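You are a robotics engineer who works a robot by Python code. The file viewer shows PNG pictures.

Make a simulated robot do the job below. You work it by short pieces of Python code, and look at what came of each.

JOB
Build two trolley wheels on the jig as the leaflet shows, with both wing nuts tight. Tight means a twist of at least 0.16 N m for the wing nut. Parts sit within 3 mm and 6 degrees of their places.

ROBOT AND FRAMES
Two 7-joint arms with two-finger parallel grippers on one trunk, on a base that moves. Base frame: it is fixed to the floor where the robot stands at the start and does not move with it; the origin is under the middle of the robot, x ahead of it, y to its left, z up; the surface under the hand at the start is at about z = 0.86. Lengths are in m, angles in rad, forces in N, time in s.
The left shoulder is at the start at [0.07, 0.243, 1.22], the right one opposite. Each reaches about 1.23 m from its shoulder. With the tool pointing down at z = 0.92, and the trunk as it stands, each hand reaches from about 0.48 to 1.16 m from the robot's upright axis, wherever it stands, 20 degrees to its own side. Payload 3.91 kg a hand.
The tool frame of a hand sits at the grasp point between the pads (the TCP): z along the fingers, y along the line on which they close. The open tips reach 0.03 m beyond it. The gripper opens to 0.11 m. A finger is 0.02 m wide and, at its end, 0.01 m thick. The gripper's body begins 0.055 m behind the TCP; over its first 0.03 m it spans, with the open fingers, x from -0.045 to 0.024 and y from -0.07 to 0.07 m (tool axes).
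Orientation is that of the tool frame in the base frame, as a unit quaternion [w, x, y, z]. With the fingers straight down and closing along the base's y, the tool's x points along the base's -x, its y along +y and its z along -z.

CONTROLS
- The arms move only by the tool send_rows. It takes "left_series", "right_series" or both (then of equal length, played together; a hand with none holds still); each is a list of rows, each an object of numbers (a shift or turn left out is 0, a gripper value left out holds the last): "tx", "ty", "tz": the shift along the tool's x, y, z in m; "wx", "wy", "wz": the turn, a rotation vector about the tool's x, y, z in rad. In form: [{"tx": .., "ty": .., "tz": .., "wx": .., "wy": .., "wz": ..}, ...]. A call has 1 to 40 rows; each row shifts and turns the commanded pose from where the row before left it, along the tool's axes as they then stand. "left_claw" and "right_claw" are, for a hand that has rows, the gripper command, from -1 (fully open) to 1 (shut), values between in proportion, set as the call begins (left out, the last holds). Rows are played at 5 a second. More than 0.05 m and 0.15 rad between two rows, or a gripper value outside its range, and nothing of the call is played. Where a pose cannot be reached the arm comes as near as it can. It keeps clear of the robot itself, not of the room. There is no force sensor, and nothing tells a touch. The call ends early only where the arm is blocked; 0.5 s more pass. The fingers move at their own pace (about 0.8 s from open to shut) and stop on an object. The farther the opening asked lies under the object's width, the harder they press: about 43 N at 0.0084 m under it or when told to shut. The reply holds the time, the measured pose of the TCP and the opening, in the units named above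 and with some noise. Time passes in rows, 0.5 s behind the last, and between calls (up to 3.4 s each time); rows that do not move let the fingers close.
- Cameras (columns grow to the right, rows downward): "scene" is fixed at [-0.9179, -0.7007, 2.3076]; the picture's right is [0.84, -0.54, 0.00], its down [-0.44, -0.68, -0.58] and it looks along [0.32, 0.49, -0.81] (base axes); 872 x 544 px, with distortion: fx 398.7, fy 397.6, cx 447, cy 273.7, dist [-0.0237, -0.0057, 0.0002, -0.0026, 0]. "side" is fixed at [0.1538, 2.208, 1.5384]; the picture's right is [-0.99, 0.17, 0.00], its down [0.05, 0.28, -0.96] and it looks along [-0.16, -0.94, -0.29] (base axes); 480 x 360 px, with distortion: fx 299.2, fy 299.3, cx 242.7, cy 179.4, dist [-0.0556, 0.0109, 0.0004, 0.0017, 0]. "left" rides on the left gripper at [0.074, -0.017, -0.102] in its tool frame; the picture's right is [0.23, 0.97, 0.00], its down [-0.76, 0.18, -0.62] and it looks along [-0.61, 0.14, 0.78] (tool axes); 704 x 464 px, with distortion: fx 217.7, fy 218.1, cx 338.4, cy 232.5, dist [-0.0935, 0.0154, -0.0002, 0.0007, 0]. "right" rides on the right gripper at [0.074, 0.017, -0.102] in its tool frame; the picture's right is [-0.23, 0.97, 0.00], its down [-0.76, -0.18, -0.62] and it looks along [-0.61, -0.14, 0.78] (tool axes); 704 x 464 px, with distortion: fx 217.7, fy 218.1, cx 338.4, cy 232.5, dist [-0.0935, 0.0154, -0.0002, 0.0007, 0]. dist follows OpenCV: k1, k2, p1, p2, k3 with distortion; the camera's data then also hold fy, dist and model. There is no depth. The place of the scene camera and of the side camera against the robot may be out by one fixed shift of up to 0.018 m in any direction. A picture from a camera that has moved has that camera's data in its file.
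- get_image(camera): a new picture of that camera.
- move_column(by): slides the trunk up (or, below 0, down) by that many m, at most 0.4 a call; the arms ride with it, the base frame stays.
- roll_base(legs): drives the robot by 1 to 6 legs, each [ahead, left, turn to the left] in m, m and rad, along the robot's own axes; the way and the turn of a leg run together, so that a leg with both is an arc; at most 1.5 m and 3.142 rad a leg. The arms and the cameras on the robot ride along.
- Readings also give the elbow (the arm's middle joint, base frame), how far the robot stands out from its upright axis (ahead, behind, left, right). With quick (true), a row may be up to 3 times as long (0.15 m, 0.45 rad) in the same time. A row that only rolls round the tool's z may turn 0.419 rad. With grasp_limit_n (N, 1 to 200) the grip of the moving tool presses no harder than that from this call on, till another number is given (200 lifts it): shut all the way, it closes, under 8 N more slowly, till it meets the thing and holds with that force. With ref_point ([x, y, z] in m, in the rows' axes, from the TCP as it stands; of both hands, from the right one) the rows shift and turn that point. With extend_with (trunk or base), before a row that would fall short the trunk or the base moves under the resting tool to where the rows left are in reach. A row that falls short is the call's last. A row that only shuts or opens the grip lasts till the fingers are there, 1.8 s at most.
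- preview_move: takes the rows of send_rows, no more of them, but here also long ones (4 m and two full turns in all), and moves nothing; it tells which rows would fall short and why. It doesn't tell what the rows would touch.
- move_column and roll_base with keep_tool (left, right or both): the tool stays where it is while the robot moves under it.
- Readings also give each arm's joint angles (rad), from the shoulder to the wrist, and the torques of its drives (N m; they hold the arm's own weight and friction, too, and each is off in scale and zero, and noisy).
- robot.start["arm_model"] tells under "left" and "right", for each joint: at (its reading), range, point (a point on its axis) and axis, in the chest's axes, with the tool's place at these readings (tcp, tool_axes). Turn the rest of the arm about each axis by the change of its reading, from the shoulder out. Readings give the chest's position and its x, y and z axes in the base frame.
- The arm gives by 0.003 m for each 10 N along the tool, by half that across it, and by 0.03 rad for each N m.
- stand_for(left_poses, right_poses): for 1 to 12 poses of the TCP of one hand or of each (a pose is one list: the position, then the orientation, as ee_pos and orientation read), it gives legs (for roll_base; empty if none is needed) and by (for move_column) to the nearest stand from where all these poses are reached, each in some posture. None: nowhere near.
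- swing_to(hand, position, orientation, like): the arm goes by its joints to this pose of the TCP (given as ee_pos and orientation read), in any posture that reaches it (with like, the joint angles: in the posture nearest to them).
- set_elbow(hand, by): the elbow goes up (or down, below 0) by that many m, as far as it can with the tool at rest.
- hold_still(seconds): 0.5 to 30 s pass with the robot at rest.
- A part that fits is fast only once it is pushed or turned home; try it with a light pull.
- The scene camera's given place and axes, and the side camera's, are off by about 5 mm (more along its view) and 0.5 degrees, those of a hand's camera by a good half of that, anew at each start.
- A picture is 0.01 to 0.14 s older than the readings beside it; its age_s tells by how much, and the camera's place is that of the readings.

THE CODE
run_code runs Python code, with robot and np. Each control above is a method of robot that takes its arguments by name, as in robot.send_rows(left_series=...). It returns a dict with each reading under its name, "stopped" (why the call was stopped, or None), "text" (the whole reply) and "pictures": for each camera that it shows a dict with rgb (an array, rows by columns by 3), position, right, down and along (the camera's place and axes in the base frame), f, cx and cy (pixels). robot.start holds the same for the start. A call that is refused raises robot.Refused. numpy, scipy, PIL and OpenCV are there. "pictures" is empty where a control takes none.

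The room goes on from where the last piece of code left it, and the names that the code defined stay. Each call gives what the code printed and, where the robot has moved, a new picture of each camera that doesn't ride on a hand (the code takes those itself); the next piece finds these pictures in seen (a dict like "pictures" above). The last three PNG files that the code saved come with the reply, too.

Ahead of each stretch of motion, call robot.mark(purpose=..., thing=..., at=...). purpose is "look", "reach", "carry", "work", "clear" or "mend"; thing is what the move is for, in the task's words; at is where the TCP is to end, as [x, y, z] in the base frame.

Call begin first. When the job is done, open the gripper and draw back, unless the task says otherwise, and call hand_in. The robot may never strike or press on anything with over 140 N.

Request:
begin()

```text
The code runs in /workdir/runs/start0.
t: 0.0
left_ee_pos: [0.7561, -0.1377, 1.2329]
left_orientation: [0.0, -0.001, 1.0, 0.001]
left_finger_gap: 0.1099
left_joint angles: [1.868, 0.246, -1.564, 1.539, -1.293, 1.651, -1.834]
left_joint torques: [51.66, 2.18, 17.49, -3.44, 0.46, 0.05, 0.95]
left_elbow: [0.5795, 0.3395, 1.3753]
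right_ee_pos: [0.5393, -0.5892, 1.2368]
right_orientation: [-0.001, 0.0, 1.0, 0.0]
right_finger_gap: 0.11
right_joint angles: [0.857, 1.524, -0.389, 2.04, -1.382, 1.997, -2.604]
right_joint torques: [19.62, 40.48, 10.77, -1.2, -0.01, 0.0, -0.1]
right_elbow: [0.1226, -0.7825, 1.2188]
trunk travel left (down, up): [-0.665, 0.275]
robot x, y, heading: [0.0, 0.0042, -0.004]
stands out: [0.809, 0.27, 0.405, 0.871]
chest position: [0.0105, -0.0048, 1.219]
chest axes: [[1.0, 0.0, -0.0083], [0.0, 1.0, 0.0047], [0.0083, -0.0047, 1.0]]
at 0 s; pictures: scene, side
```

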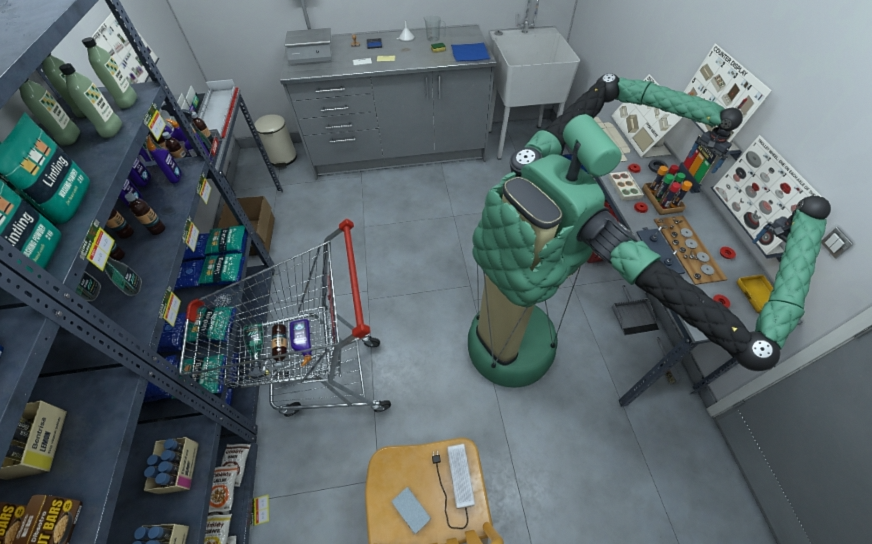

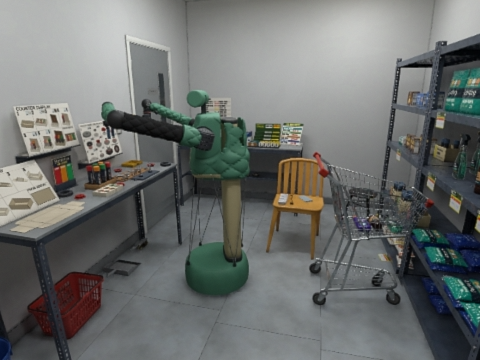

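```python
from PIL import Image
import cv2, json
def save(p,name,scale=1,crop=None):
    im=Image.fromarray(p['rgb'])
    if crop: im=im.crop(crop)
    if scale!=1: im=im.resize((int(im.width*scale),int(im.height*scale)),Image.LANCZOS)
    im.save(name)
print(robot.start.keys())
print(json.dumps({k:(v if k!='pictures' else None) for k,v in robot.start.items()},default=str)[:5000])
L=robot.get_image(camera='left'); R=robot.get_image(camera='right')
print(L.keys()); print({k:v for k,v in L['pictures']['left'].items() if k!='rgb'})
save(L['pictures']['left'],'l.png',2); save(R['pictures']['right'],'r.png',2)
save(robot.start['pictures']['scene'],'s.png',4,(590,100,860,360))
```

```text
dict_keys(['stopped', 'text', 't', 'left_ee_pos', 'left_orientation', 'left_finger_gap', 'left_joint angles', 'left_joint torques', 'left_elbow', 'right_ee_pos', 'right_orientation', 'right_finger_gap', 'right_joint angles', 'right_joint torques', 'right_elbow', 'trunk travel left (down, up)', 'robot x, y, heading', 'stands out', 'chest position', 'chest axes', 'pictures', 'arm_model'])
{"stopped": null, "text": "t: 0.0\nleft_ee_pos: [0.7561, -0.1377, 1.2329]\nleft_orientation: [0.0, -0.001, 1.0, 0.001]\nleft_finger_gap: 0.1099\nleft_joint angles: [1.868, 0.246, -1.564, 1.539, -1.293, 1.651, -1.834]\nleft_joint torques: [51.66, 2.18, 17.49, -3.44, 0.46, 0.05, 0.95]\nleft_elbow: [0.5795, 0.3395, 1.3753]\nright_ee_pos: [0.5393, -0.5892, 1.2368]\nright_orientation: [-0.001, 0.0, 1.0, 0.0]\nright_finger_gap: 0.11\nright_joint angles: [0.857, 1.524, -0.389, 2.04, -1.382, 1.997, -2.604]\nright_joint torques: [19.62, 40.48, 10.77, -1.2, -0.01, 0.0, -0.1]\nright_elbow: [0.1226, -0.7825, 1.2188]\ntrunk travel left (down, up): [-0.665, 0.275]\nrobot x, y, heading: [0.0, 0.0042, -0.004]\nstands out: [0.809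, 0.27, 0.405, 0.871]\nchest position: [0.0105, -0.0048, 1.219]\nchest axes: [[1.0, 0.0, -0.0083], [0.0, 1.0, 0.0047], [0.0083, -0.0047, 1.0]]", "t": 0.0, "left_ee_pos": [0.7561, -0.1377, 1.2329], "left_orientation": [0.0, -0.001, 1.0, 0.001], "left_finger_gap": 0.1099, "left_joint angles": [1.868, 0.246, -1.564, 1.539, -1.293, 1.651, -1.834], "left_joint torques": [51.66, 2.18, 17.49, -3.44, 0.46, 0.05, 0.95], "left_elbow": [0.5795, 0.3395, 1.3753], "right_ee_pos": [0.5393, -0.5892, 1.2368], "right_orientation": [-0.001, 0.0, 1.0, 0.0], "right_finger_gap": 0.11, "right_joint angles": [0.857, 1.524, -0.389, 2.04, -1.382, 1.997, -2.604], "right_joint torques": [19.62, 40.48, 10.77, -1.2, -0.01, 0.0, -0.1], "right_elbow": [0.1226, -0.7825, 1.2188], "trunk travel left (down, up)": [-0.665, 0.275], "robot x, y, heading": [0.0, 0.0042, -0.004], "stands out": [0.809, 0.27, 0.405, 0.871], "chest position": [0.0105, -0.0048, 1.219], "chest axes": [[1.0, 0.0, -0.0083], [0.0, 1.0, 0.0047], [0.0083, -0.0047, 1.0]], "pictures": null, "arm_model": {"left": {"at": [1.86733, 0.24539, -1.56382, 1.53868, -1.29242, 1.65178, -1.83486], "range": [[-1.15192, 2.96706], [-0.40143, 2.56563], [-2.56563, 2.56563], [0.03491, 2.51327], [-2.86234, 2.86234], [-2.00713, 2.00713], [-3.00197, 3.00197]], "point": [[0.0599, 0.1616, 0.0005], [0.0599, 0.2482, 0.0001], [0.21, 0.2878, 0.0471], [0.5689, 0.3443, 0.1601], [0.6443, 0.201, 0.1856], [0.7323, -0.1253, 0.2173], [0.7333, -0.1258, 0.1623]], "axis": [[0.0, -1.0, 0.0047], [-0.3001, 0.0045, 0.9539], [-0.9253, -0.2443, -0.29], [0.3017, -0.0112, -0.9533], [-0.2593, 0.9613, -0.0934], [0.9651, 0.2617, 0.0142], [-0.017, 0.0083, 0.9998]], "slides": [false, false, false, false, false, false, false], "tcp": [0.7356, -0.1269, 0.0273], "tool_axes": [[-0.9999, -0.0007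, -0.0169], [-0.0006, 1.0, -0.0083], [0.017, -0.0083, -0.9998]]}, "right": {"at": [0.85731, 1.52315, -0.38903, 2.03959, -1.38317, 1.99753, -2.60473], "range": [[-1.15192, 2.96706], [-0.40143, 2.56563], [-2.56563, 2.56563], [0.03491, 2.51327], [-2.86234, 2.86234], [-2.00713, 2.00713], [-3.00197, 3.00197]], "point": [[0.0599, -0.1502, 0.002], [0.0599, -0.2368, 0.0024], [0.0658, -0.3989, -0.0019], [0.1125, -0.7763, 0.0052], [0.2525, -0.7341, 0.0793], [0.516, -0.5747, 0.2224], [0.5168, -0.5752, 0.1674]], "axis": [[0.0, -1.0, 0.0047], [-0.6482, -0.0035, -0.7615], [0.0363, -0.999, -0.0262], [-0.458, -0.0399, 0.888], [0.776, 0.4694, 0.4213], [-0.5115, 0.8592, -0.0151], [0.0148, -0.0087, -0.9999]], "slides": [false, false, false, false, false, false, false], "tcp": [0.5188, -0.5764, 0.0324], "tool_axes": [[-0.9999, -0.0002, -0.0148], [-0.0001, 1.0, -0.0087], [0.0148, -0.0087, -0.9999]]}}}
dict_keys(['stopped', 'text', 'taken', 'pictures'])
{'position': array([ 0.6814, -0.1548,  1.3357]), 'right': array([-0.2291,  0.9734,  0.001 ]), 'down': array([0.7619, 0.1787, 0.6225]), 'along': array([ 0.6058,  0.1433, -0.7826]), 'f': 217.7, 'cx': 338.4, 'cy': 232.5, 'fy': 218.1, 'dist': array([-0.0935,  0.0154, -0.0002,  0.0007,  0.    ]), 'model': 'radial', 'age_s': 0.03}
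at 0 s; pictures: l.png, r.png, s.png
```

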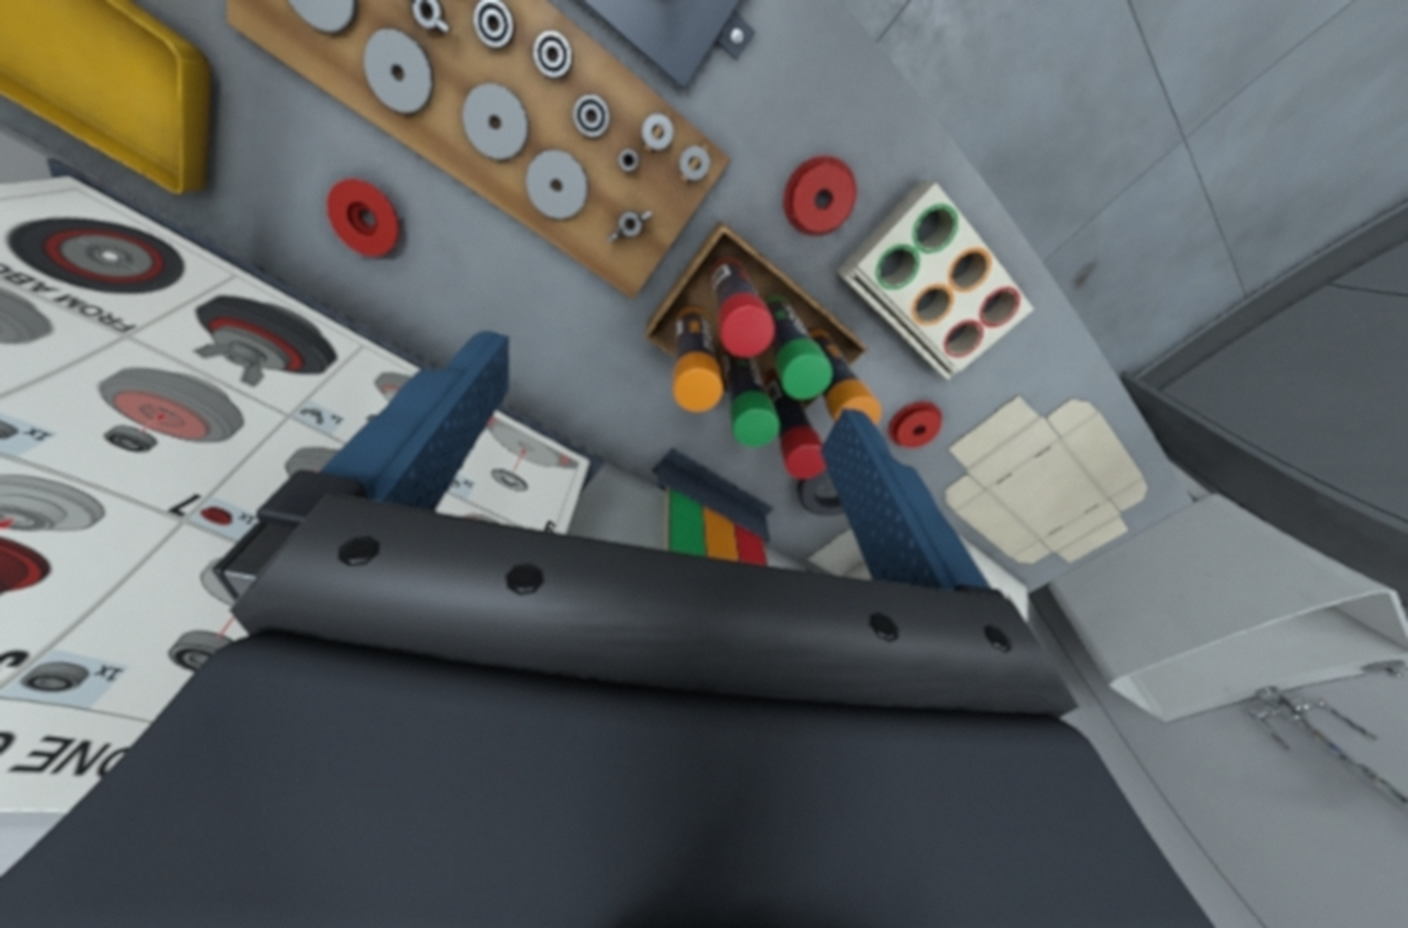

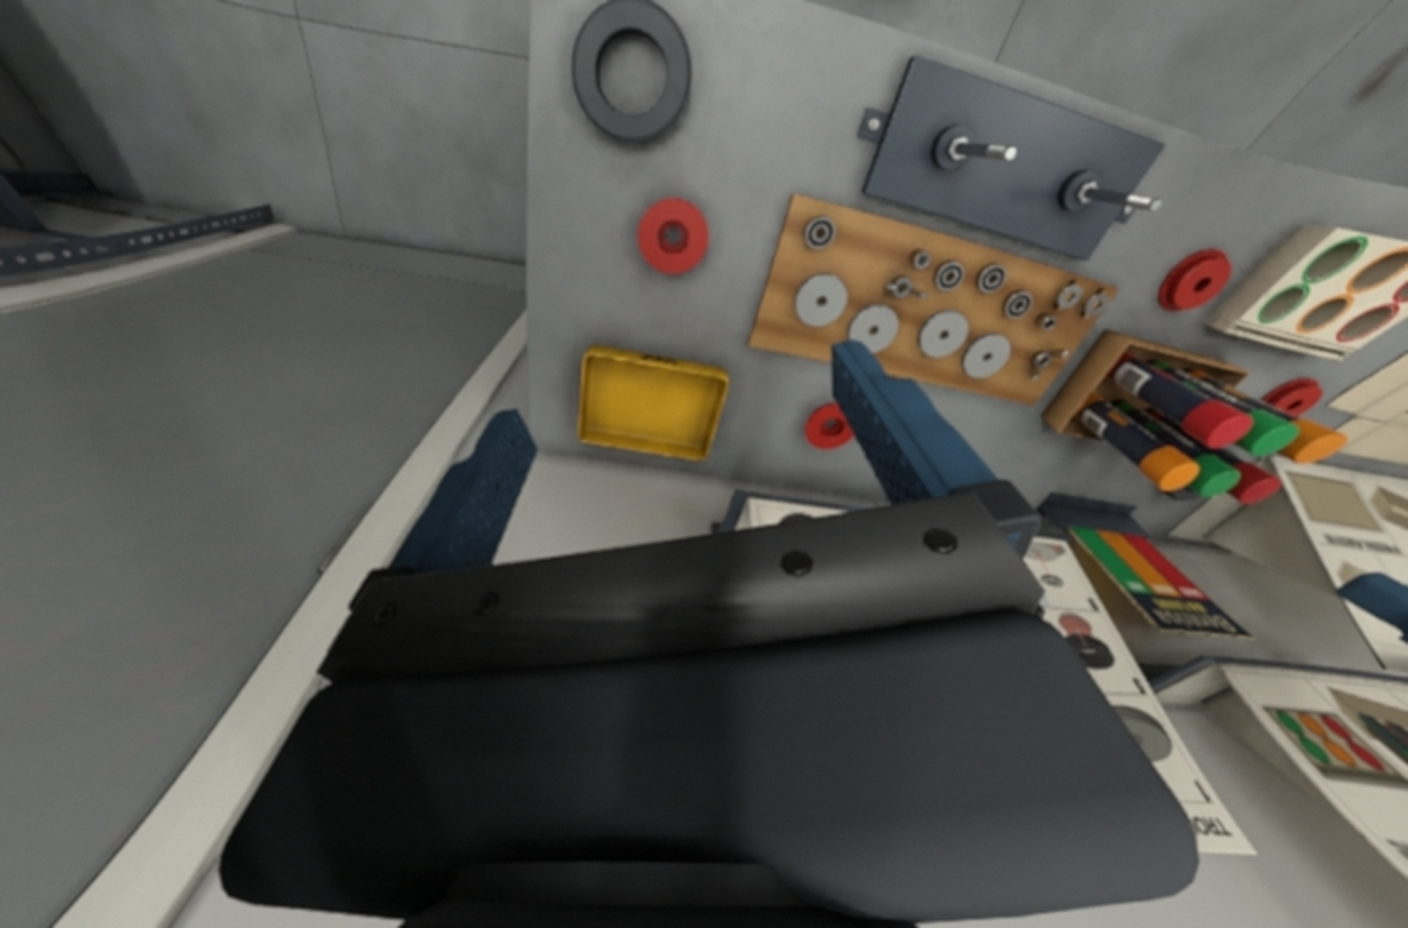

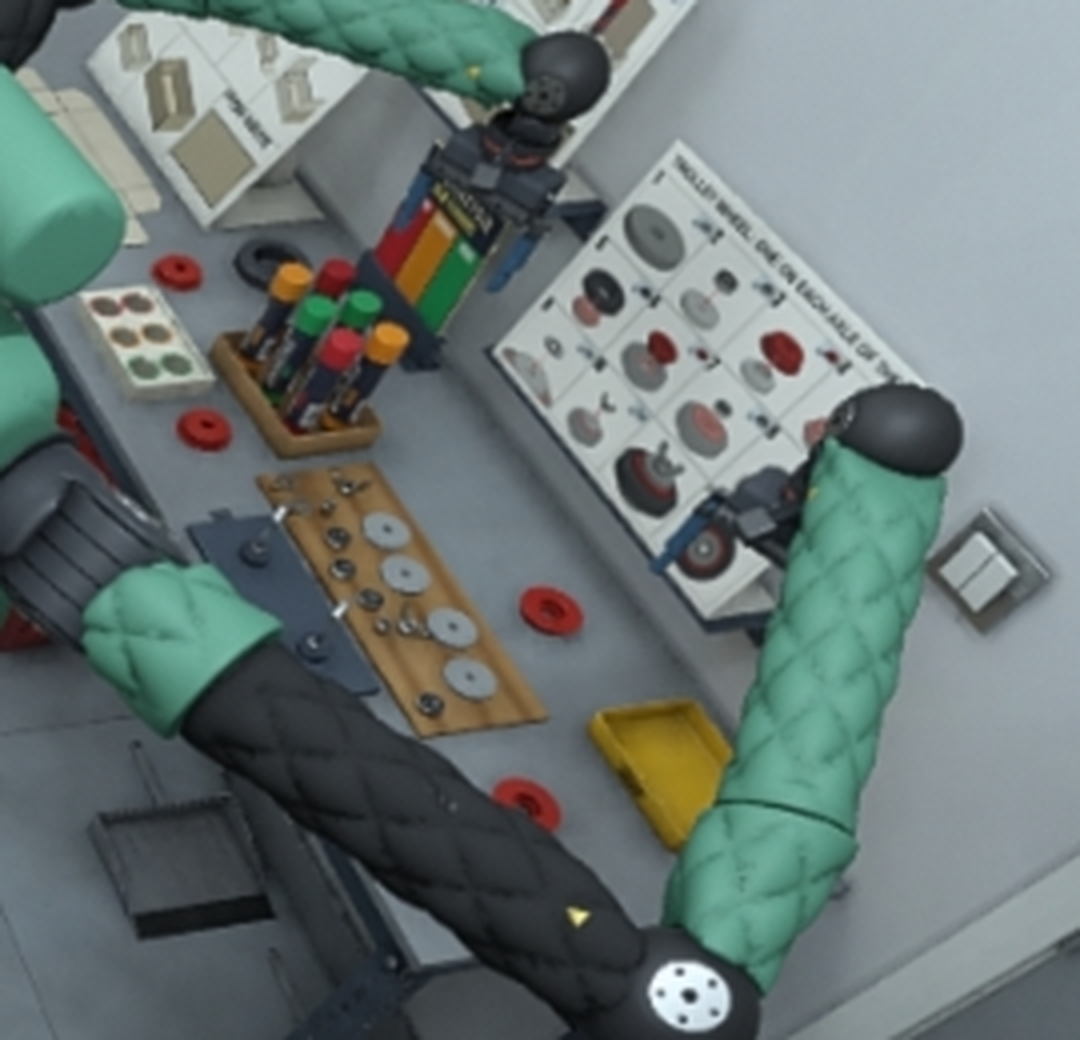

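```python
from scipy.spatial.transform import Rotation as Rot
def camK(p):
    K=np.array([[p['f'],0,p['cx']],[0,p.get('fy',p['f']),p['cy']],[0,0,1.]]); 
    Rm=np.array([p['right'],p['down'],p['along']],float)
    u,s,vt=np.linalg.svd(Rm); Rm=u@vt
    return K,np.array(p.get('dist',np.zeros(5)),float),Rm,np.array(p['position'],float)
def proj(p,X):
    K,d,Rm,c=camK(p); X=np.asarray(X,float); sh=X.shape[:-1]
    Y=(X.reshape(-1,3)-c)@Rm.T
    z=Y[:,2]; x=Y[:,0]/z; y=Y[:,1]/z; r2=x*x+y*y
    rad=1+d[0]*r2+d[1]*r2**2+d[4]*r2**3
    xd=x*rad+2*d[2]*x*y+d[3]*(r2+2*x*x); yd=y*rad+d[2]*(r2+2*y*y)+2*d[3]*x*y
    uv=np.stack([K[0,0]*xd+K[0,2],K[1,1]*yd+K[1,2]],-1); uv[(z<=0.005)]=-1e4
    return uv.reshape(sh+(2,))
def ray(p,uv):
    K,d,Rm,c=camK(p)
    uv=np.asarray(uv,float).reshape(-1,1,2)
    n=cv2.undistortPointsIter(uv,K,d,None,None,(cv2.TERM_CRITERIA_COUNT|cv2.TERM_CRITERIA_EPS,100,1e-10)).reshape(-1,2)
    v=np.c_[n,np.ones(len(n))]@Rm; v/=np.linalg.norm(v,axis=1,keepdims=True)
    return c,v
def onz(p,uv,z):
    c,v=ray(p,uv); t=(z-c[2])/v[:,2]; return np.squeeze(c+v*t[:,None])
def tri(obs):
    A=np.zeros((3,3));b=np.zeros(3);rs=[]
    for p,uv in obs:
        c,v=ray(p,uv);v=v[0];M=np.eye(3)-np.outer(v,v);A+=M;b+=M@c;rs.append((c,M))
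    X=np.linalg.solve(A,b); return X,[float(np.linalg.norm(M@(X-c))) for c,M in rs]
def ortho(p,xr,yr,z,res=0.001,grid=0.05):
    # picture: up = +x, right = -y
    xs=np.arange(xr[1],xr[0],-res); ys=np.arange(yr[1],yr[0],-res)
    X,Y=np.meshgrid(xs,ys,indexing='ij'); uv=proj(p,np.stack([X,Y,np.full_like(X,z)],-1)).astype(np.float32)
    im=cv2.remap(p['rgb'],uv[...,0],uv[...,1],cv2.INTER_CUBIC).copy()
    if grid:
        for x in np.arange(np.ceil(xr[0]/grid)*grid,xr[1],grid):
            r=int(round((xr[1]-x)/res)); cv2.line(im,(0,r),(14,r),(255,255,0),1); cv2.putText(im,'%.3f'%x,(15,r+4),0,0.4,(255,255,0),1)
            for y in np.arange(np.ceil(yr[0]/grid)*grid,yr[1],grid):
                c=int(round((yr[1]-y)/res)); cv2.drawMarker(im,(c,r),(0,255,255),cv2.MARKER_CROSS,5,1)
        for y in np.arange(np.ceil(yr[0]/grid)*grid,yr[1],grid):
            c=int(round((yr[1]-y)/res)); cv2.line(im,(c,0),(c,10),(255,255,0),1); cv2.putText(im,'%.3f'%y,(c-20,22),0,0.4,(255,255,0),1)
    return im
def sv(im,name): Image.fromarray(im).save(name)
l0=L['pictures']['left']; r0=R['pictures']['right']; s0=robot.start['pictures']['scene']; d0=robot.start['pictures']['side']
sv(ortho(l0,(0.3,1.1),(-0.95,0.3),0.86,grid=0.1),'a.png'); sv(ortho(r0,(0.3,1.1),(-0.95,0.3),0.86,grid=0.1),'b.png'); sv(ortho(s0,(0.3,1.1),(-0.95,0.3),0.86,grid=0.1),'c.png')
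```

```text
at 0 s; pictures: a.png, b.png, c.png
```

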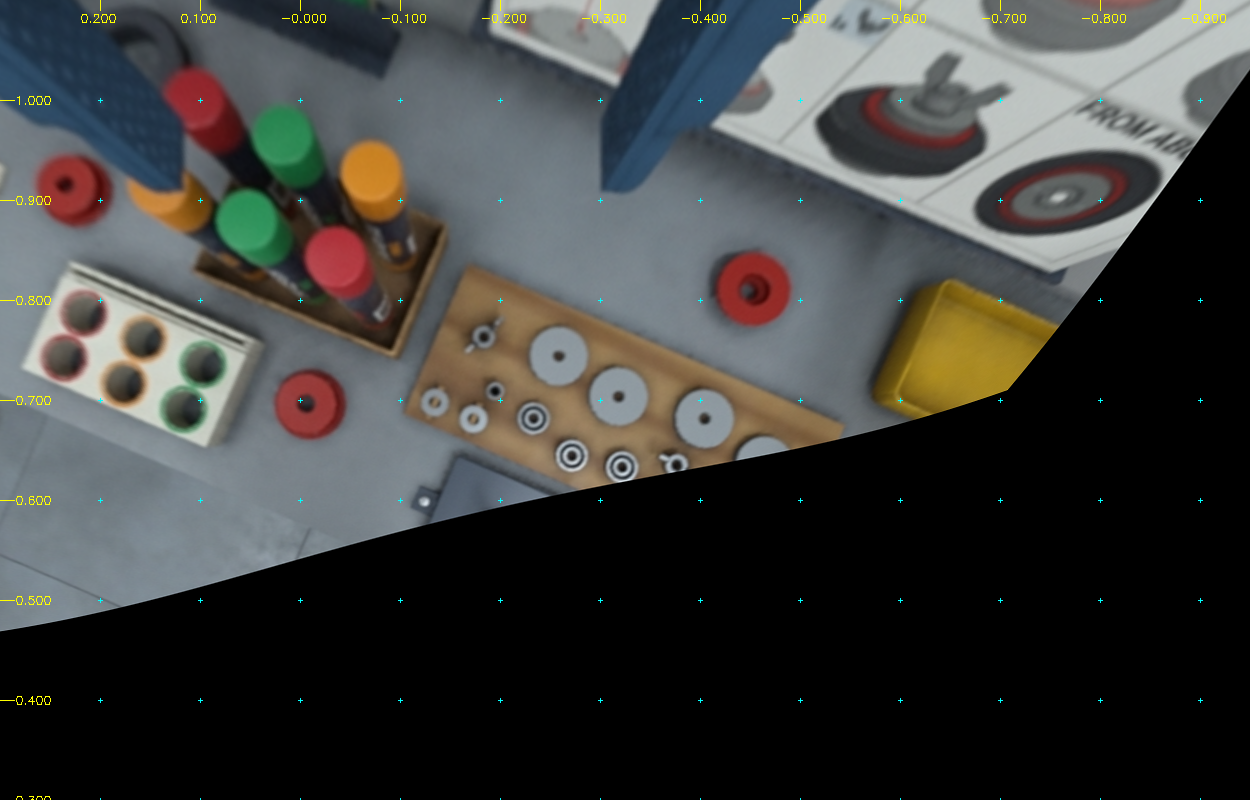

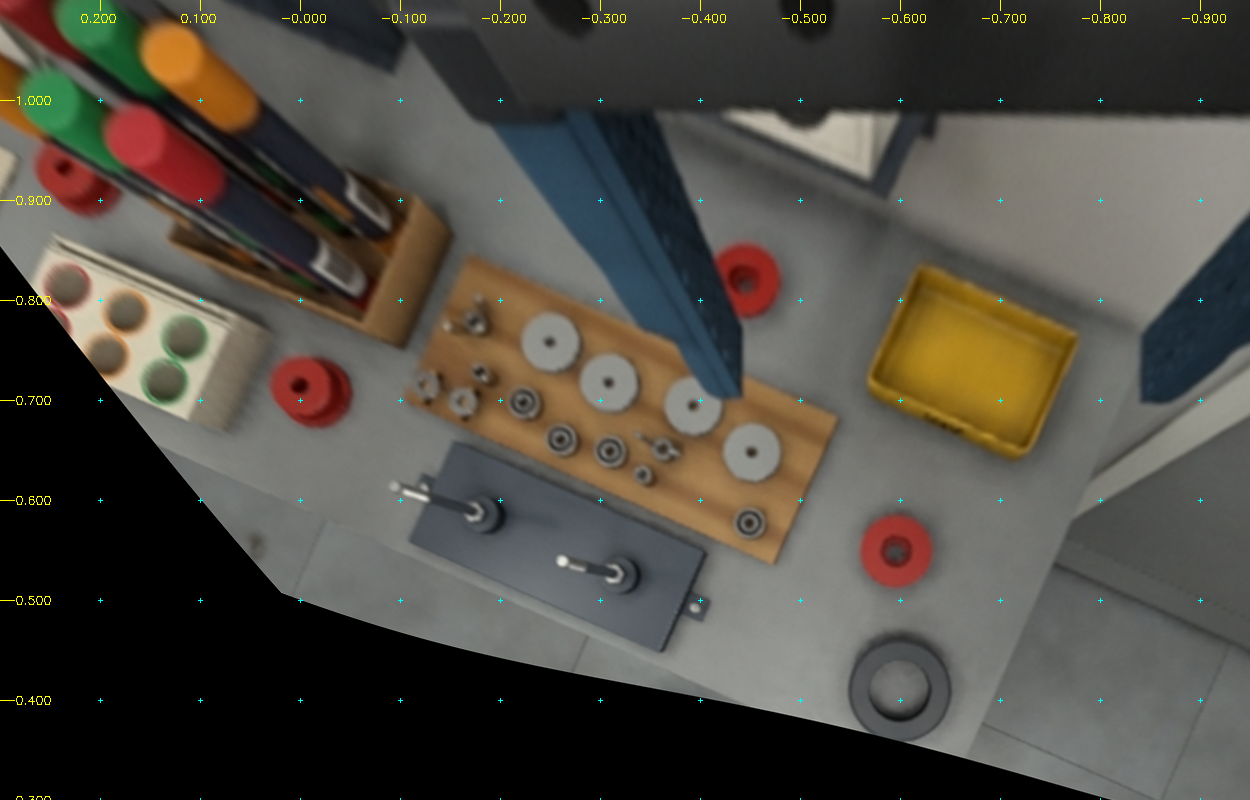

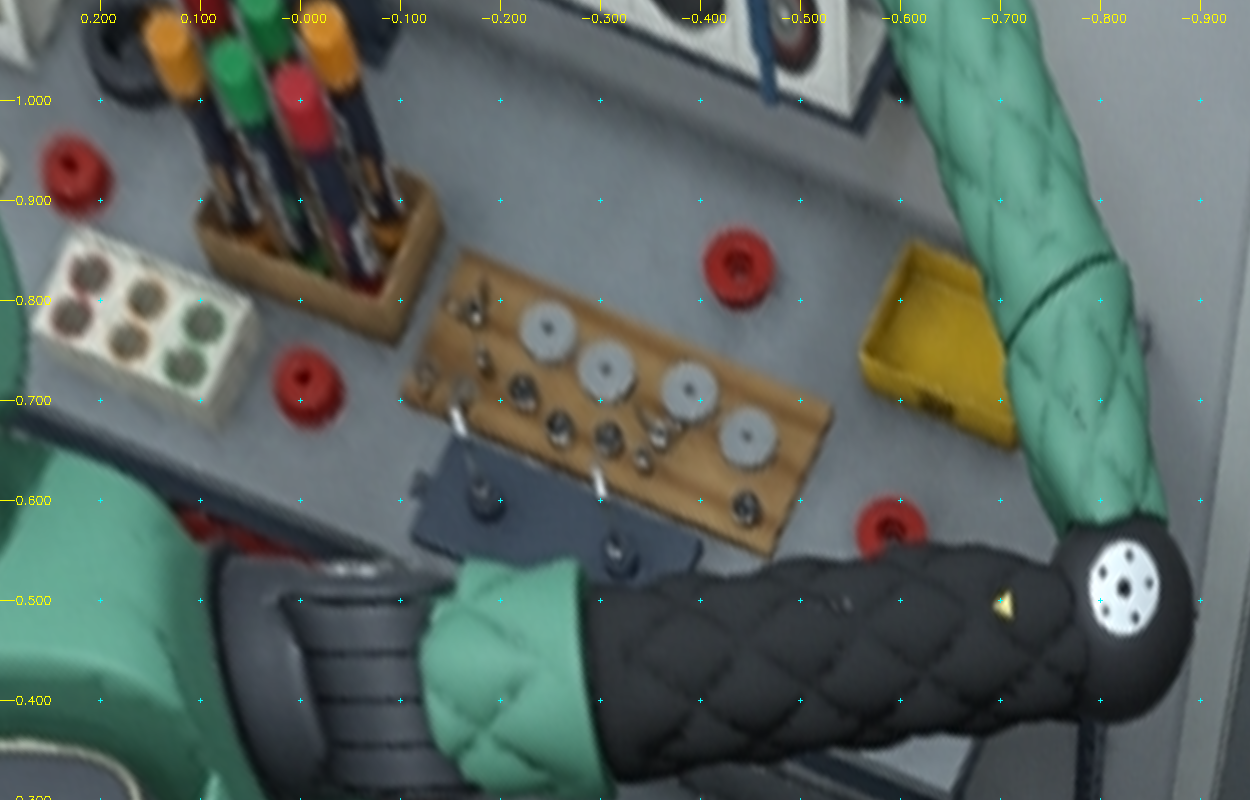

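```python
TL=tri([(s0,(759.5,135.25)),(r0,(628,426.5))]); BL=tri([(s0,(712.5,188)),(l0,(295,231))]); BR=tri([(s0,(767,254.5)),(l0,(39,89)),(r0,(374,249))])
print(TL,BL,BR)
def rect(p,o,u,v,W,H,res):
    a=np.arange(-0.02,W,res); b=np.arange(-0.02,H,res); B,A=np.meshgrid(b,a,indexing='ij')
    uv=proj(p,o+A[...,None]*u+B[...,None]*v).astype(np.float32)
    return cv2.remap(p['rgb'],uv[...,0],uv[...,1],cv2.INTER_CUBIC)
u=BR[0]-BL[0]; W=np.linalg.norm(u); u/=W; v=BL[0]-TL[0]; H=np.linalg.norm(v); v/=H
print(W,H,u,v,u@v)
sv(rect(s0,TL[0],u,v,W+.02,H+.02,0.0004),'a.png'); sv(rect(l0,TL[0],u,v,W+.02,H+.02,0.0004),'b.png')
save(d0,'c.png',6,(0,90,180,240))
```

```text
(array([ 1.01824326, -0.19877403,  1.29499636]), [0.0015101280583279407, 0.0015101280583279962]) (array([ 0.95480424, -0.17782612,  1.00401491]), [0.0010886904329997261, 0.0010886904329995449]) (array([ 0.78623682, -0.56802407,  1.00598878]), [0.004994329499577759, 0.004231834879405294, 0.002092076725497008])
0.4250568379280371 0.2985523910828742 [-0.3965762  -0.91799006  0.00464378] [-0.21248874  0.07016493 -0.97464117] 0.015331245510482917
at 0 s; pictures: a.png, b.png, c.png
```

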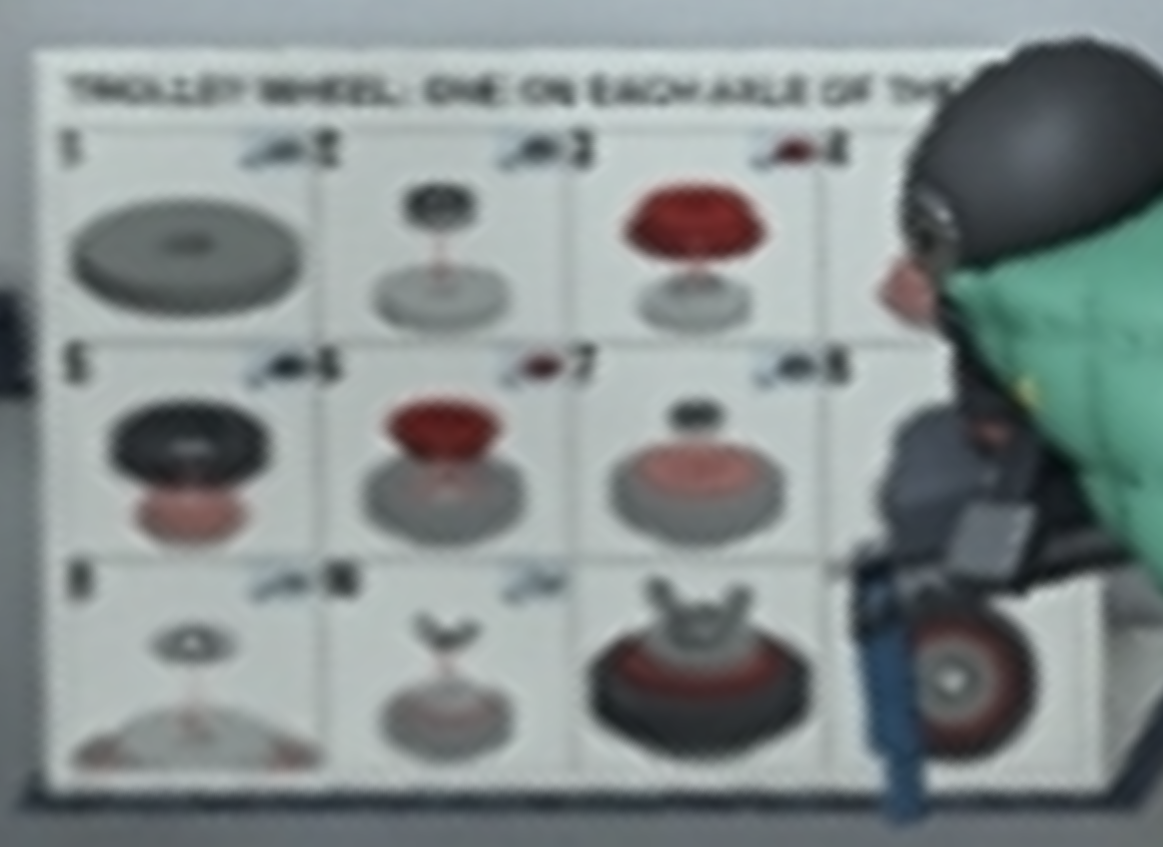

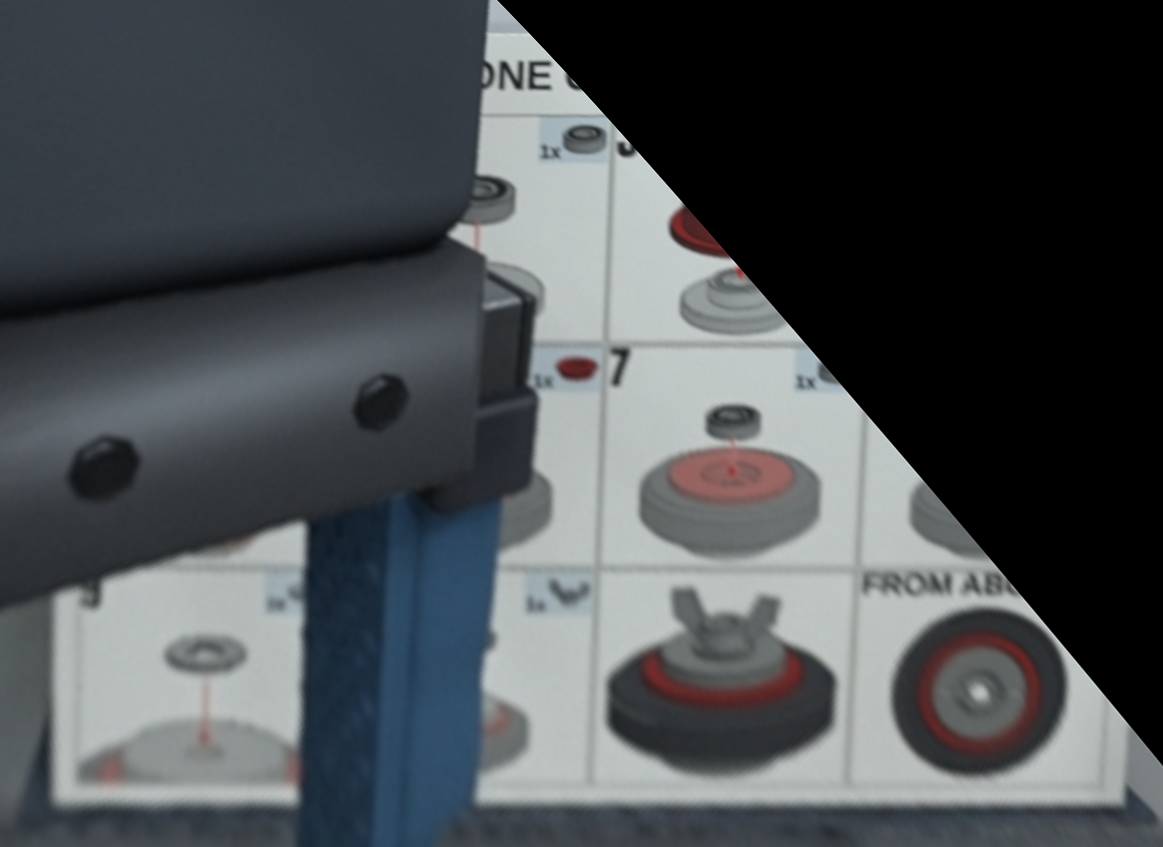

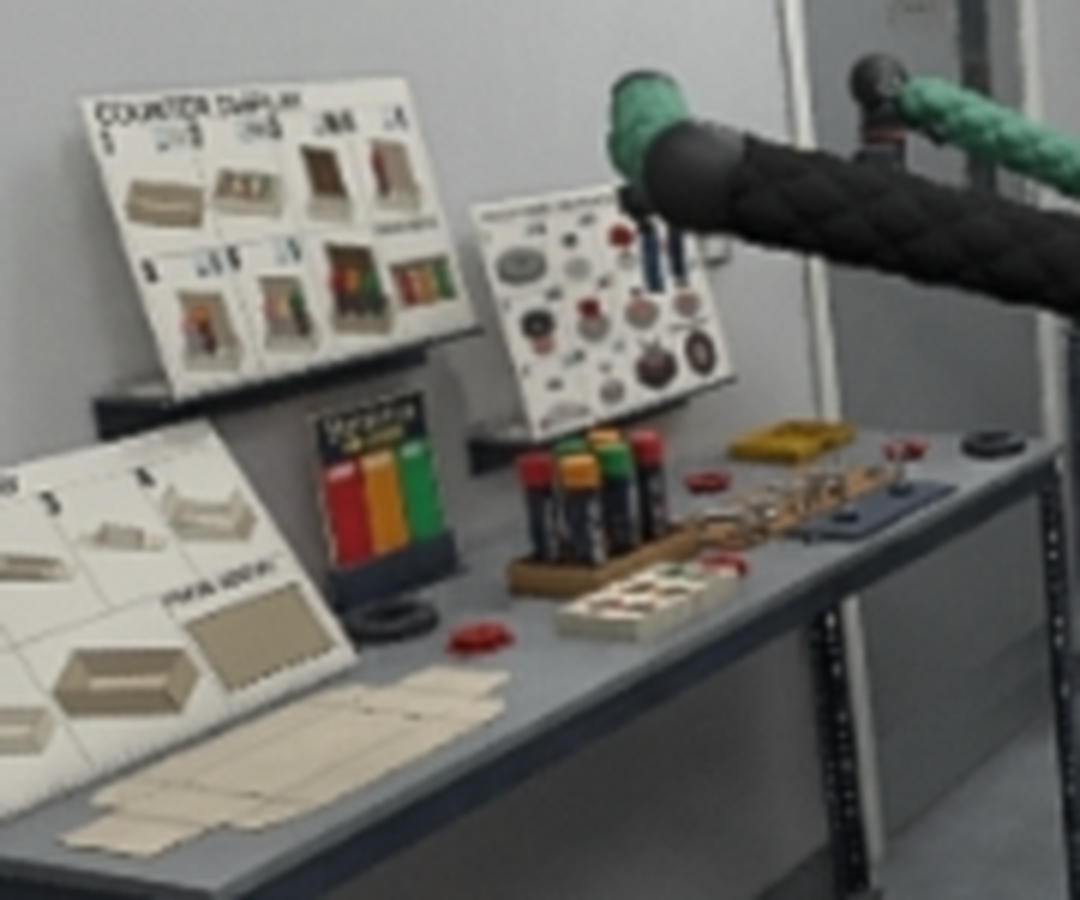

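```python
print(L['text']); print(L['taken'])
ps=[robot.get_image(camera='right')['pictures']['right'] for i in range(6)]
print(np.array([p['position'] for p in ps])); print(np.array([p['along'] for p in ps]))
def q2R(q): return Rot.from_quat([q[1],q[2],q[3],q[0]]).as_matrix()
def R2q(Rm):
    q=Rot.from_matrix(Rm).as_quat(); return [float(q[3]),float(q[0]),float(q[1]),float(q[2])]
R0=np.diag([-1.,1,-1])
def ori(yaw=0,pitch=0,roll=0):
    # degrees; yaw about base z; pitch>0 swings fingers forward (away from the camera side)
    return Rot.from_euler('z',yaw,degrees=True).as_matrix()@Rot.from_euler('y',-pitch,degrees=True).as_matrix()@Rot.from_euler('x',roll,degrees=True).as_matrix()@R0
ST=dict(robot.start)
CMD={h:(np.array(ST[h+'_ee_pos']),R0.copy()) for h in('left','right')}
AM=robot.start['arm_model']
def fk(h,q,st=None,allp=False):
    st=st or ST; m=AM[h]; Rm=np.eye(3); t=np.zeros(3); pts=[]; axs=[]
    for i in range(7):
        a=np.array(m['axis'][i]); a/=np.linalg.norm(a); p=np.array(m['point'][i])
        pts.append(Rm@p+t); axs.append(Rm@a)
        Ri=Rot.from_rotvec(a*(q[i]-m['at'][i])).as_matrix()
        t=Rm@(p-Ri@p)+t; Rm=Rm@Ri
    C=np.array(st['chest axes']).T; c=np.array(st['chest position'])
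    P=C@(Rm@np.array(m['tcp'])+t)+c; T=C@Rm@np.array(m['tool_axes']).T
    if allp: return P,T,np.array([C@p+c for p in pts]),np.array([C@a for a in axs])
    return P,T
for h in('left','right'): print(fk(h,ST[h+'_joint angles'],allp=True))
def rows_from(h,poses):
    p,Rm=CMD[h]; rows=[]
    for P,T in poses:
        t=Rm.T@(P-p); w=Rot.from_matrix(Rm.T@T).as_rotvec()
        rows.append(dict(tx=float(t[0]),ty=float(t[1]),tz=float(t[2]),wx=float(w[0]),wy=float(w[1]),wz=float(w[2]))); p,Rm=P,T
    return rows
print(robot.preview_move(right_series=rows_from('right',[(np.array([0.72,-0.43,1.24]),ori(0,48))]))['text'])
```

```text
taken

[[ 0.4657 -0.5714  1.3402]
 [ 0.4657 -0.5714  1.3402]
 [ 0.4657 -0.5714  1.3402]
 [ 0.4657 -0.5714  1.3402]
 [ 0.4657 -0.5714  1.3402]
 [ 0.4657 -0.5714  1.3402]]
[[ 0.6061 -0.1423 -0.7826]
 [ 0.6061 -0.1423 -0.7826]
 [ 0.6061 -0.1423 -0.7826]
 [ 0.6061 -0.1423 -0.7826]
 [ 0.6061 -0.1423 -0.7826]
 [ 0.6061 -0.1423 -0.7826]]
(array([ 0.74655317, -0.13155138,  1.23998365]), array([[-1.0000258 , -0.00189619,  0.01009336],
       [-0.00185806,  1.00003544, -0.00411664],
       [-0.00999051, -0.0041241 , -0.99996504]]), array([[ 0.07040415,  0.15679765,  1.21976235],
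       [ 0.07040083,  0.24339953,  1.21976937],
       [ 0.22083711,  0.2828746 ,  1.26580344],
       [ 0.58057029,  0.33907301,  1.37631478],
       [ 0.65621384,  0.19567601,  1.40055111],
       [ 0.7445657 , -0.13074641,  1.43001559],
       [ 0.74518578, -0.13101626,  1.37500588]]), array([[ 3.90095691e-05, -1.00001104e+00,  0.00000000e+00],
       [-2.92822552e-01,  1.66699544e-05,  9.56213386e-01],
       [-9.27392329e-01, -2.43533232e-01, -2.84051592e-01],
       [ 2.94400730e-01, -6.54411280e-03, -9.55706334e-01],
       [-2.60329161e-01,  9.61632911e-01, -8.68111850e-02],
       [ 9.65057724e-01,  2.61983108e-01,  8.62514409e-03],
       [-1.00935732e-02,  4.11672975e-03,  9.99986076e-01]]))
(array([ 0.52926668, -0.58125538,  1.24441433]), array([[-1.00002501e+00,  3.43309753e-04,  6.14784183e-03],
       [ 3.89204797e-04,  1.00004252e+00, -3.55584925e-03],
       [-6.15070077e-03, -3.55130452e-03, -1.00006764e+00]]), array([[ 0.0704166 , -0.1550094 ,  1.21979689],
       [ 0.07041992, -0.24161128,  1.21978987],
       [ 0.0761785 , -0.40369762,  1.21476742],
       [ 0.12269595, -0.78115819,  1.21990258],
       [ 0.26334178, -0.73929145,  1.29297107],
       [ 0.52811076, -0.58053287,  1.43444632],
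       [ 0.52843485, -0.58074991,  1.37943711]]), array([[ 3.90095691e-05, -1.00001104e+00,  0.00000000e+00],
       [-6.54735916e-01,  7.90477179e-05, -7.55911627e-01],
       [ 3.54309740e-02, -9.98914455e-01, -3.06517742e-02],
       [-4.50430500e-01, -4.32906875e-02,  8.91808908e-01],
       [ 7.79733624e-01,  4.67510244e-01,  4.16513744e-01],
       [-5.11789076e-01,  8.59128325e-01, -6.25416156e-03],
       [ 6.14755063e-03, -3.55568082e-03, -1.00002027e+00]]))
every row is in reach
at 0 s; pictures: scene, side
```

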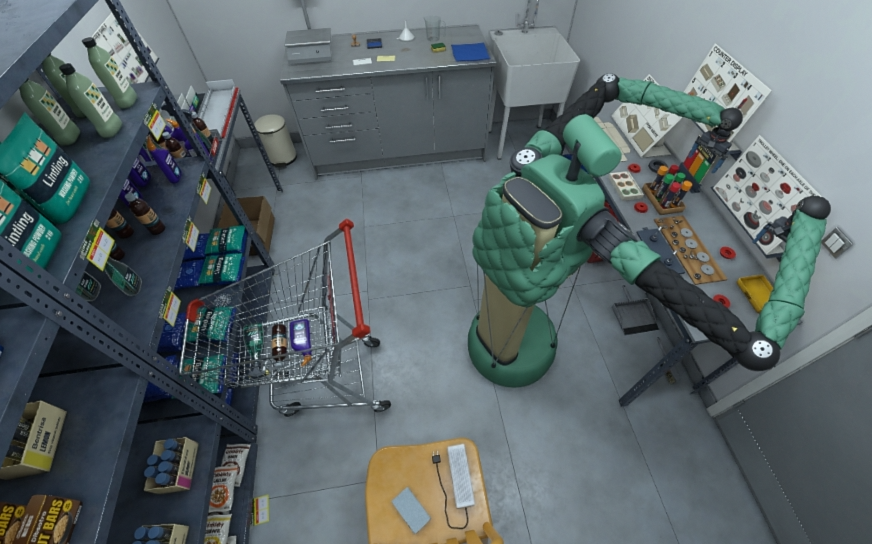

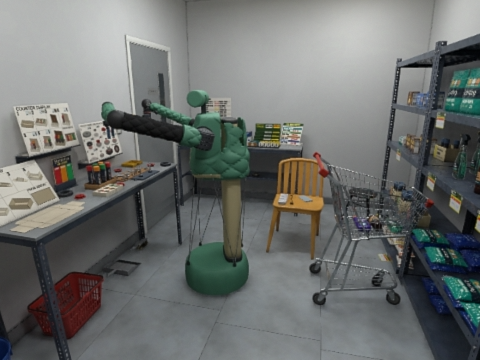

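```python
CAM={'left':dict(pos=np.array([0.074,-0.017,-0.102])),'right':dict(pos=np.array([0.074,0.017,-0.102]))}
for h,p in(('left',l0),('right',r0)):
    T=q2R(ST[h+'_orientation']); P=np.array(ST[h+'_ee_pos'])
    print(h,T.T@(p['position']-P), np.array([p['right'],p['down'],p['along']])@T)
    CAM[h]['R']=camK(p)[2]@T; CAM[h]['pos']=T.T@(p['position']-P)
def vcam(h,P,T):
    p=dict(r0 if h=='right' else l0); A=CAM[h]['R']@T.T
    p.update(position=P+T@CAM[h]['pos'],right=A[0],down=A[1],along=A[2]); return p
cor=np.array([TL[0],TL[0]+u*W,BR[0],BL[0]])
for P,T in [((0.72,-0.43,1.24),ori(0,48)),((0.70,-0.42,1.24),ori(5,42)),((0.72,-0.40,1.22),ori(0,52)),((0.72,-0.36,1.22),ori(-10,52))]:
    print(np.round(proj(vcam('right',np.array(P),T),cor)).tolist())
```

```text
left [ 0.07473384 -0.01674493 -0.10283384] [[ 2.27152744e-01  9.73856305e-01  9.47256305e-04]
 [-7.62257120e-01  1.78420486e-01 -6.22142880e-01]
 [-6.06083823e-01  1.40522632e-01  7.82883823e-01]]
right [ 0.07380665  0.0178     -0.10325259] [[-2.28699343e-01  9.73500000e-01 -5.57399343e-04]
 [-7.60553278e-01 -1.79000000e-01 -6.24122353e-01]
 [-6.07663986e-01 -1.42300000e-01  7.81386236e-01]]
[[489.0, 244.0], [242.0, 298.0], [198.0, 55.0], [479.0, 73.0]]
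[[465.0, 264.0], [228.0, 311.0], [205.0, 83.0], [452.0, 114.0]]
[[472.0, 246.0], [226.0, 308.0], [166.0, 65.0], [466.0, 72.0]]
[[486.0, 247.0], [233.0, 300.0], [174.0, 91.0], [475.0, 57.0]]
at 0 s; pictures: none, as the robot has not moved
```

```python
CAM['left']['pos']=np.array([0.074,-0.017,-0.102]); CAM['right']['pos']=np.array([0.074,0.017,-0.102])
from scipy.spatial.transform import Slerp
from scipy.interpolate import PchipInterpolator
def plan(h,wps,v=0.04,w=0.13,blend=0.03,ease=True,start=None):
    """poses through waypoints (P,T), corners rounded, paced by v (m/row) and w (rad/row)"""
    pts=[start or CMD[h]]+[(np.array(P,float),T) for P,T in wps]
    # dense polyline
    dp=[];dr=[]; 
    n=len(pts)
    def lerp(a,b,s):
        return a[0]+(b[0]-a[0])*s, Rot.from_rotvec(Rot.from_matrix(b[1]@a[1].T).as_rotvec()*s).as_matrix()@a[1]
    bl=blend if hasattr(blend,'__len__') else [blend]*(n-2)
    prev=pts[0]; dense=[prev]
    for i in range(1,n):
        if i<n-1 and bl[i-1]>0:
            l1=np.linalg.norm(pts[i][0]-pts[i-1][0]); l2=np.linalg.norm(pts[i+1][0]-pts[i][0])
            a=lerp(pts[i],pts[i-1],min(0.5,bl[i-1]/max(l1,1e-6))); b=lerp(pts[i],pts[i+1],min(0.5,bl[i-1]/max(l2,1e-6)))
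            dense+=[lerp(prev,a,s) for s in np.linspace(0,1,41)[1:]]
            dense+=[lerp(lerp(a,pts[i],s),lerp(pts[i],b,s),s) for s in np.linspace(0,1,21)[1:]]
            prev=b
        else:
            dense+=[lerp(prev,pts[i],s) for s in np.linspace(0,1,41)[1:]]; prev=pts[i]
    c=[0]
    for a,b in zip(dense[:-1],dense[1:]):
        rv=Rot.from_matrix(a[1].T@b[1]).as_rotvec()
        c.append(c[-1]+max(np.linalg.norm(b[0]-a[0])/v,np.linalg.norm(rv)/w,1e-9))
    c=np.array(c); tot=c[-1]
    if ease and tot>1.2:
        N=int(np.ceil(tot+1.0)); st=np.ones(N); st[0]=0.55; st[-1]=0.45
    else:
        N=max(1,int(np.ceil(tot-1e-6))); st=np.ones(N)
    ss=np.cumsum(st)/st.sum()*tot; out=[]
    for s in ss:
        k=min(np.searchsorted(c,s),len(c)-1); k=max(k,1)
        out.append(lerp(dense[k-1],dense[k],min(1,(s-c[k-1])/(c[k]-c[k-1]))))
    out[-1]=pts[-1]
    return out
LOG=[]
def upd(r):
    global ST
    ST=dict(ST); ST.update({k:v for k,v in r.items() if k!='pictures'}); LOG.append({k:v for k,v in r.items() if k!='pictures'})
def meas(h): return np.array(ST[h+'_ee_pos']),q2R(ST[h+'_orientation'])
def report(h):
    P,T=meas(h); e=Rot.from_matrix(T@CMD[h][1].T).as_rotvec()
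    print(h,'t',ST['t'],'pos',P,'err mm',np.round((P-CMD[h][0])*1e3,1),'rot mrad',np.round(e*1e3,1),'gap',ST[h+'_finger_gap'],'\n   q',ST[h+'_joint angles'],'tau',ST[h+'_joint torques'],'stop',ST['stopped'])
def play(left=None,right=None,lclaw=None,rclaw=None,quiet=False,**kw):
    seqs={h:list(s) for h,s in(('left',left),('right',right)) if s}
    N=max(len(s) for s in seqs.values())
    for s in seqs.values(): s+= [s[-1]]*(N-len(s))
    for k in range(0,N,40):
        a={h+'_series':rows_from(h,s[k:k+40]) for h,s in seqs.items()}
        if lclaw is not None: a['left_claw']=float(lclaw)
        if rclaw is not None: a['right_claw']=float(rclaw)
        r=robot.send_rows(**a,**kw); upd(r)
        for h,s in seqs.items(): CMD[h]=s[k:k+40][-1]
        if r['stopped']:
            print('STOPPED',r['text']); 
            for h in seqs: CMD[h]=meas(h)
            raise RuntimeError('stopped')
    if not quiet:
        for h in seqs: report(h)
    return r
def claw(gap): return float(np.clip(1-2*gap/0.11,-1,1))
def go(h,wps,gap=None,v=0.04,w=0.13,blend=0.03,ease=True,**kw):
    a={h:plan(h,wps,v,w,blend,ease)}
    if gap is not None: a[h[0]+'claw']=claw(gap)
    return play(**a,**kw)
PICS={}
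def snap(h,name,n=3):
    ps=[robot.get_image(camera=h)['pictures'][h] for i in range(n)]
    p=dict(ps[-1]); p['rgb']=np.round(np.mean([q['rgb'].astype(float) for q in ps],0)).astype(np.uint8)
    if h in CMD: p['tcp']=meas(h); p['cmd']=CMD[h]; p['gap']=ST[h+'_finger_gap']; p['hand']=h
    PICS[name]=p; return p
P,T=np.array([0.70,-0.42,1.23]),ori(0,60)
print(np.round(proj(vcam('right',P,T),cor)).tolist(), proj(vcam('right',P,T),TL[0]+u*0.37+v*0.07))
print(robot.preview_move(right_series=rows_from('right',plan('right',[(P,T)])))['text'])
robot.mark(purpose='look',thing='leaflet',at=P.tolist())
r=go('right',[(P,T)]); print(r['text']); print(r['pictures'].keys())
p=snap('right','leaf'); save(p,'a.png',2); sv(rect(p,TL[0],u,v,W+.02,H+.02,0.0003),'b.png')
```

```text
[[472.0, 216.0], [246.0, 279.0], [170.0, 34.0], [477.0, 39.0]] [271.05571797 224.79615884]
every row is in reach
right t 3.3 pos [ 0.6994 -0.4168  1.2328] err mm [-0.6  3.2  2.8] rot mrad [ 3.7 -1.8 -2.5] gap 0.11 
   q [0.796, 1.241, -0.414, 2.293, -2.285, 1.325, -2.299] tau [25.14, 34.04, 10.53, -0.15, -0.4, -0.61, -0.04] stop None
t: 3.3
left_ee_pos: [0.7558, -0.1373, 1.2327]
left_orientation: [0.0, -0.001, 1.0, 0.001]
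left_finger_gap: 0.1099
left_joint angles: [1.868, 0.244, -1.564, 1.539, -1.292, 1.653, -1.833]
left_joint torques: [52.41, 2.84, 18.08, -3.66, 0.43, -0.01, 0.87]
left_elbow: [0.5831, 0.3385, 1.3762]
right_ee_pos: [0.6994, -0.4168, 1.2328]
right_orientation: [0.501, 0.002, 0.866, 0.001]
right_finger_gap: 0.11
right_joint angles: [0.796, 1.241, -0.414, 2.293, -2.285, 1.325, -2.299]
right_joint torques: [25.14, 34.04, 10.53, -0.15, -0.4, -0.61, -0.04]
right_elbow: [0.23, -0.7491, 1.1093]
right joints allow a turn about the tool's z of: [6.283, -0.698]
trunk travel left (down, up): [-0.665, 0.275]
robot x, y, heading: [0.0, 0.0042, -0.004]
stands out: [0.809, 0.27, 0.405, 0.85]
chest position: [0.0101, -0.0049, 1.2183]
chest axes: [[1.0, 0.0, -0.0089], [0.0, 1.0, 0.0039], [0.0089, -0.0039, 1.0]]
dict_keys([])
at 3 s; pictures: scene, side, a.png, b.png
```

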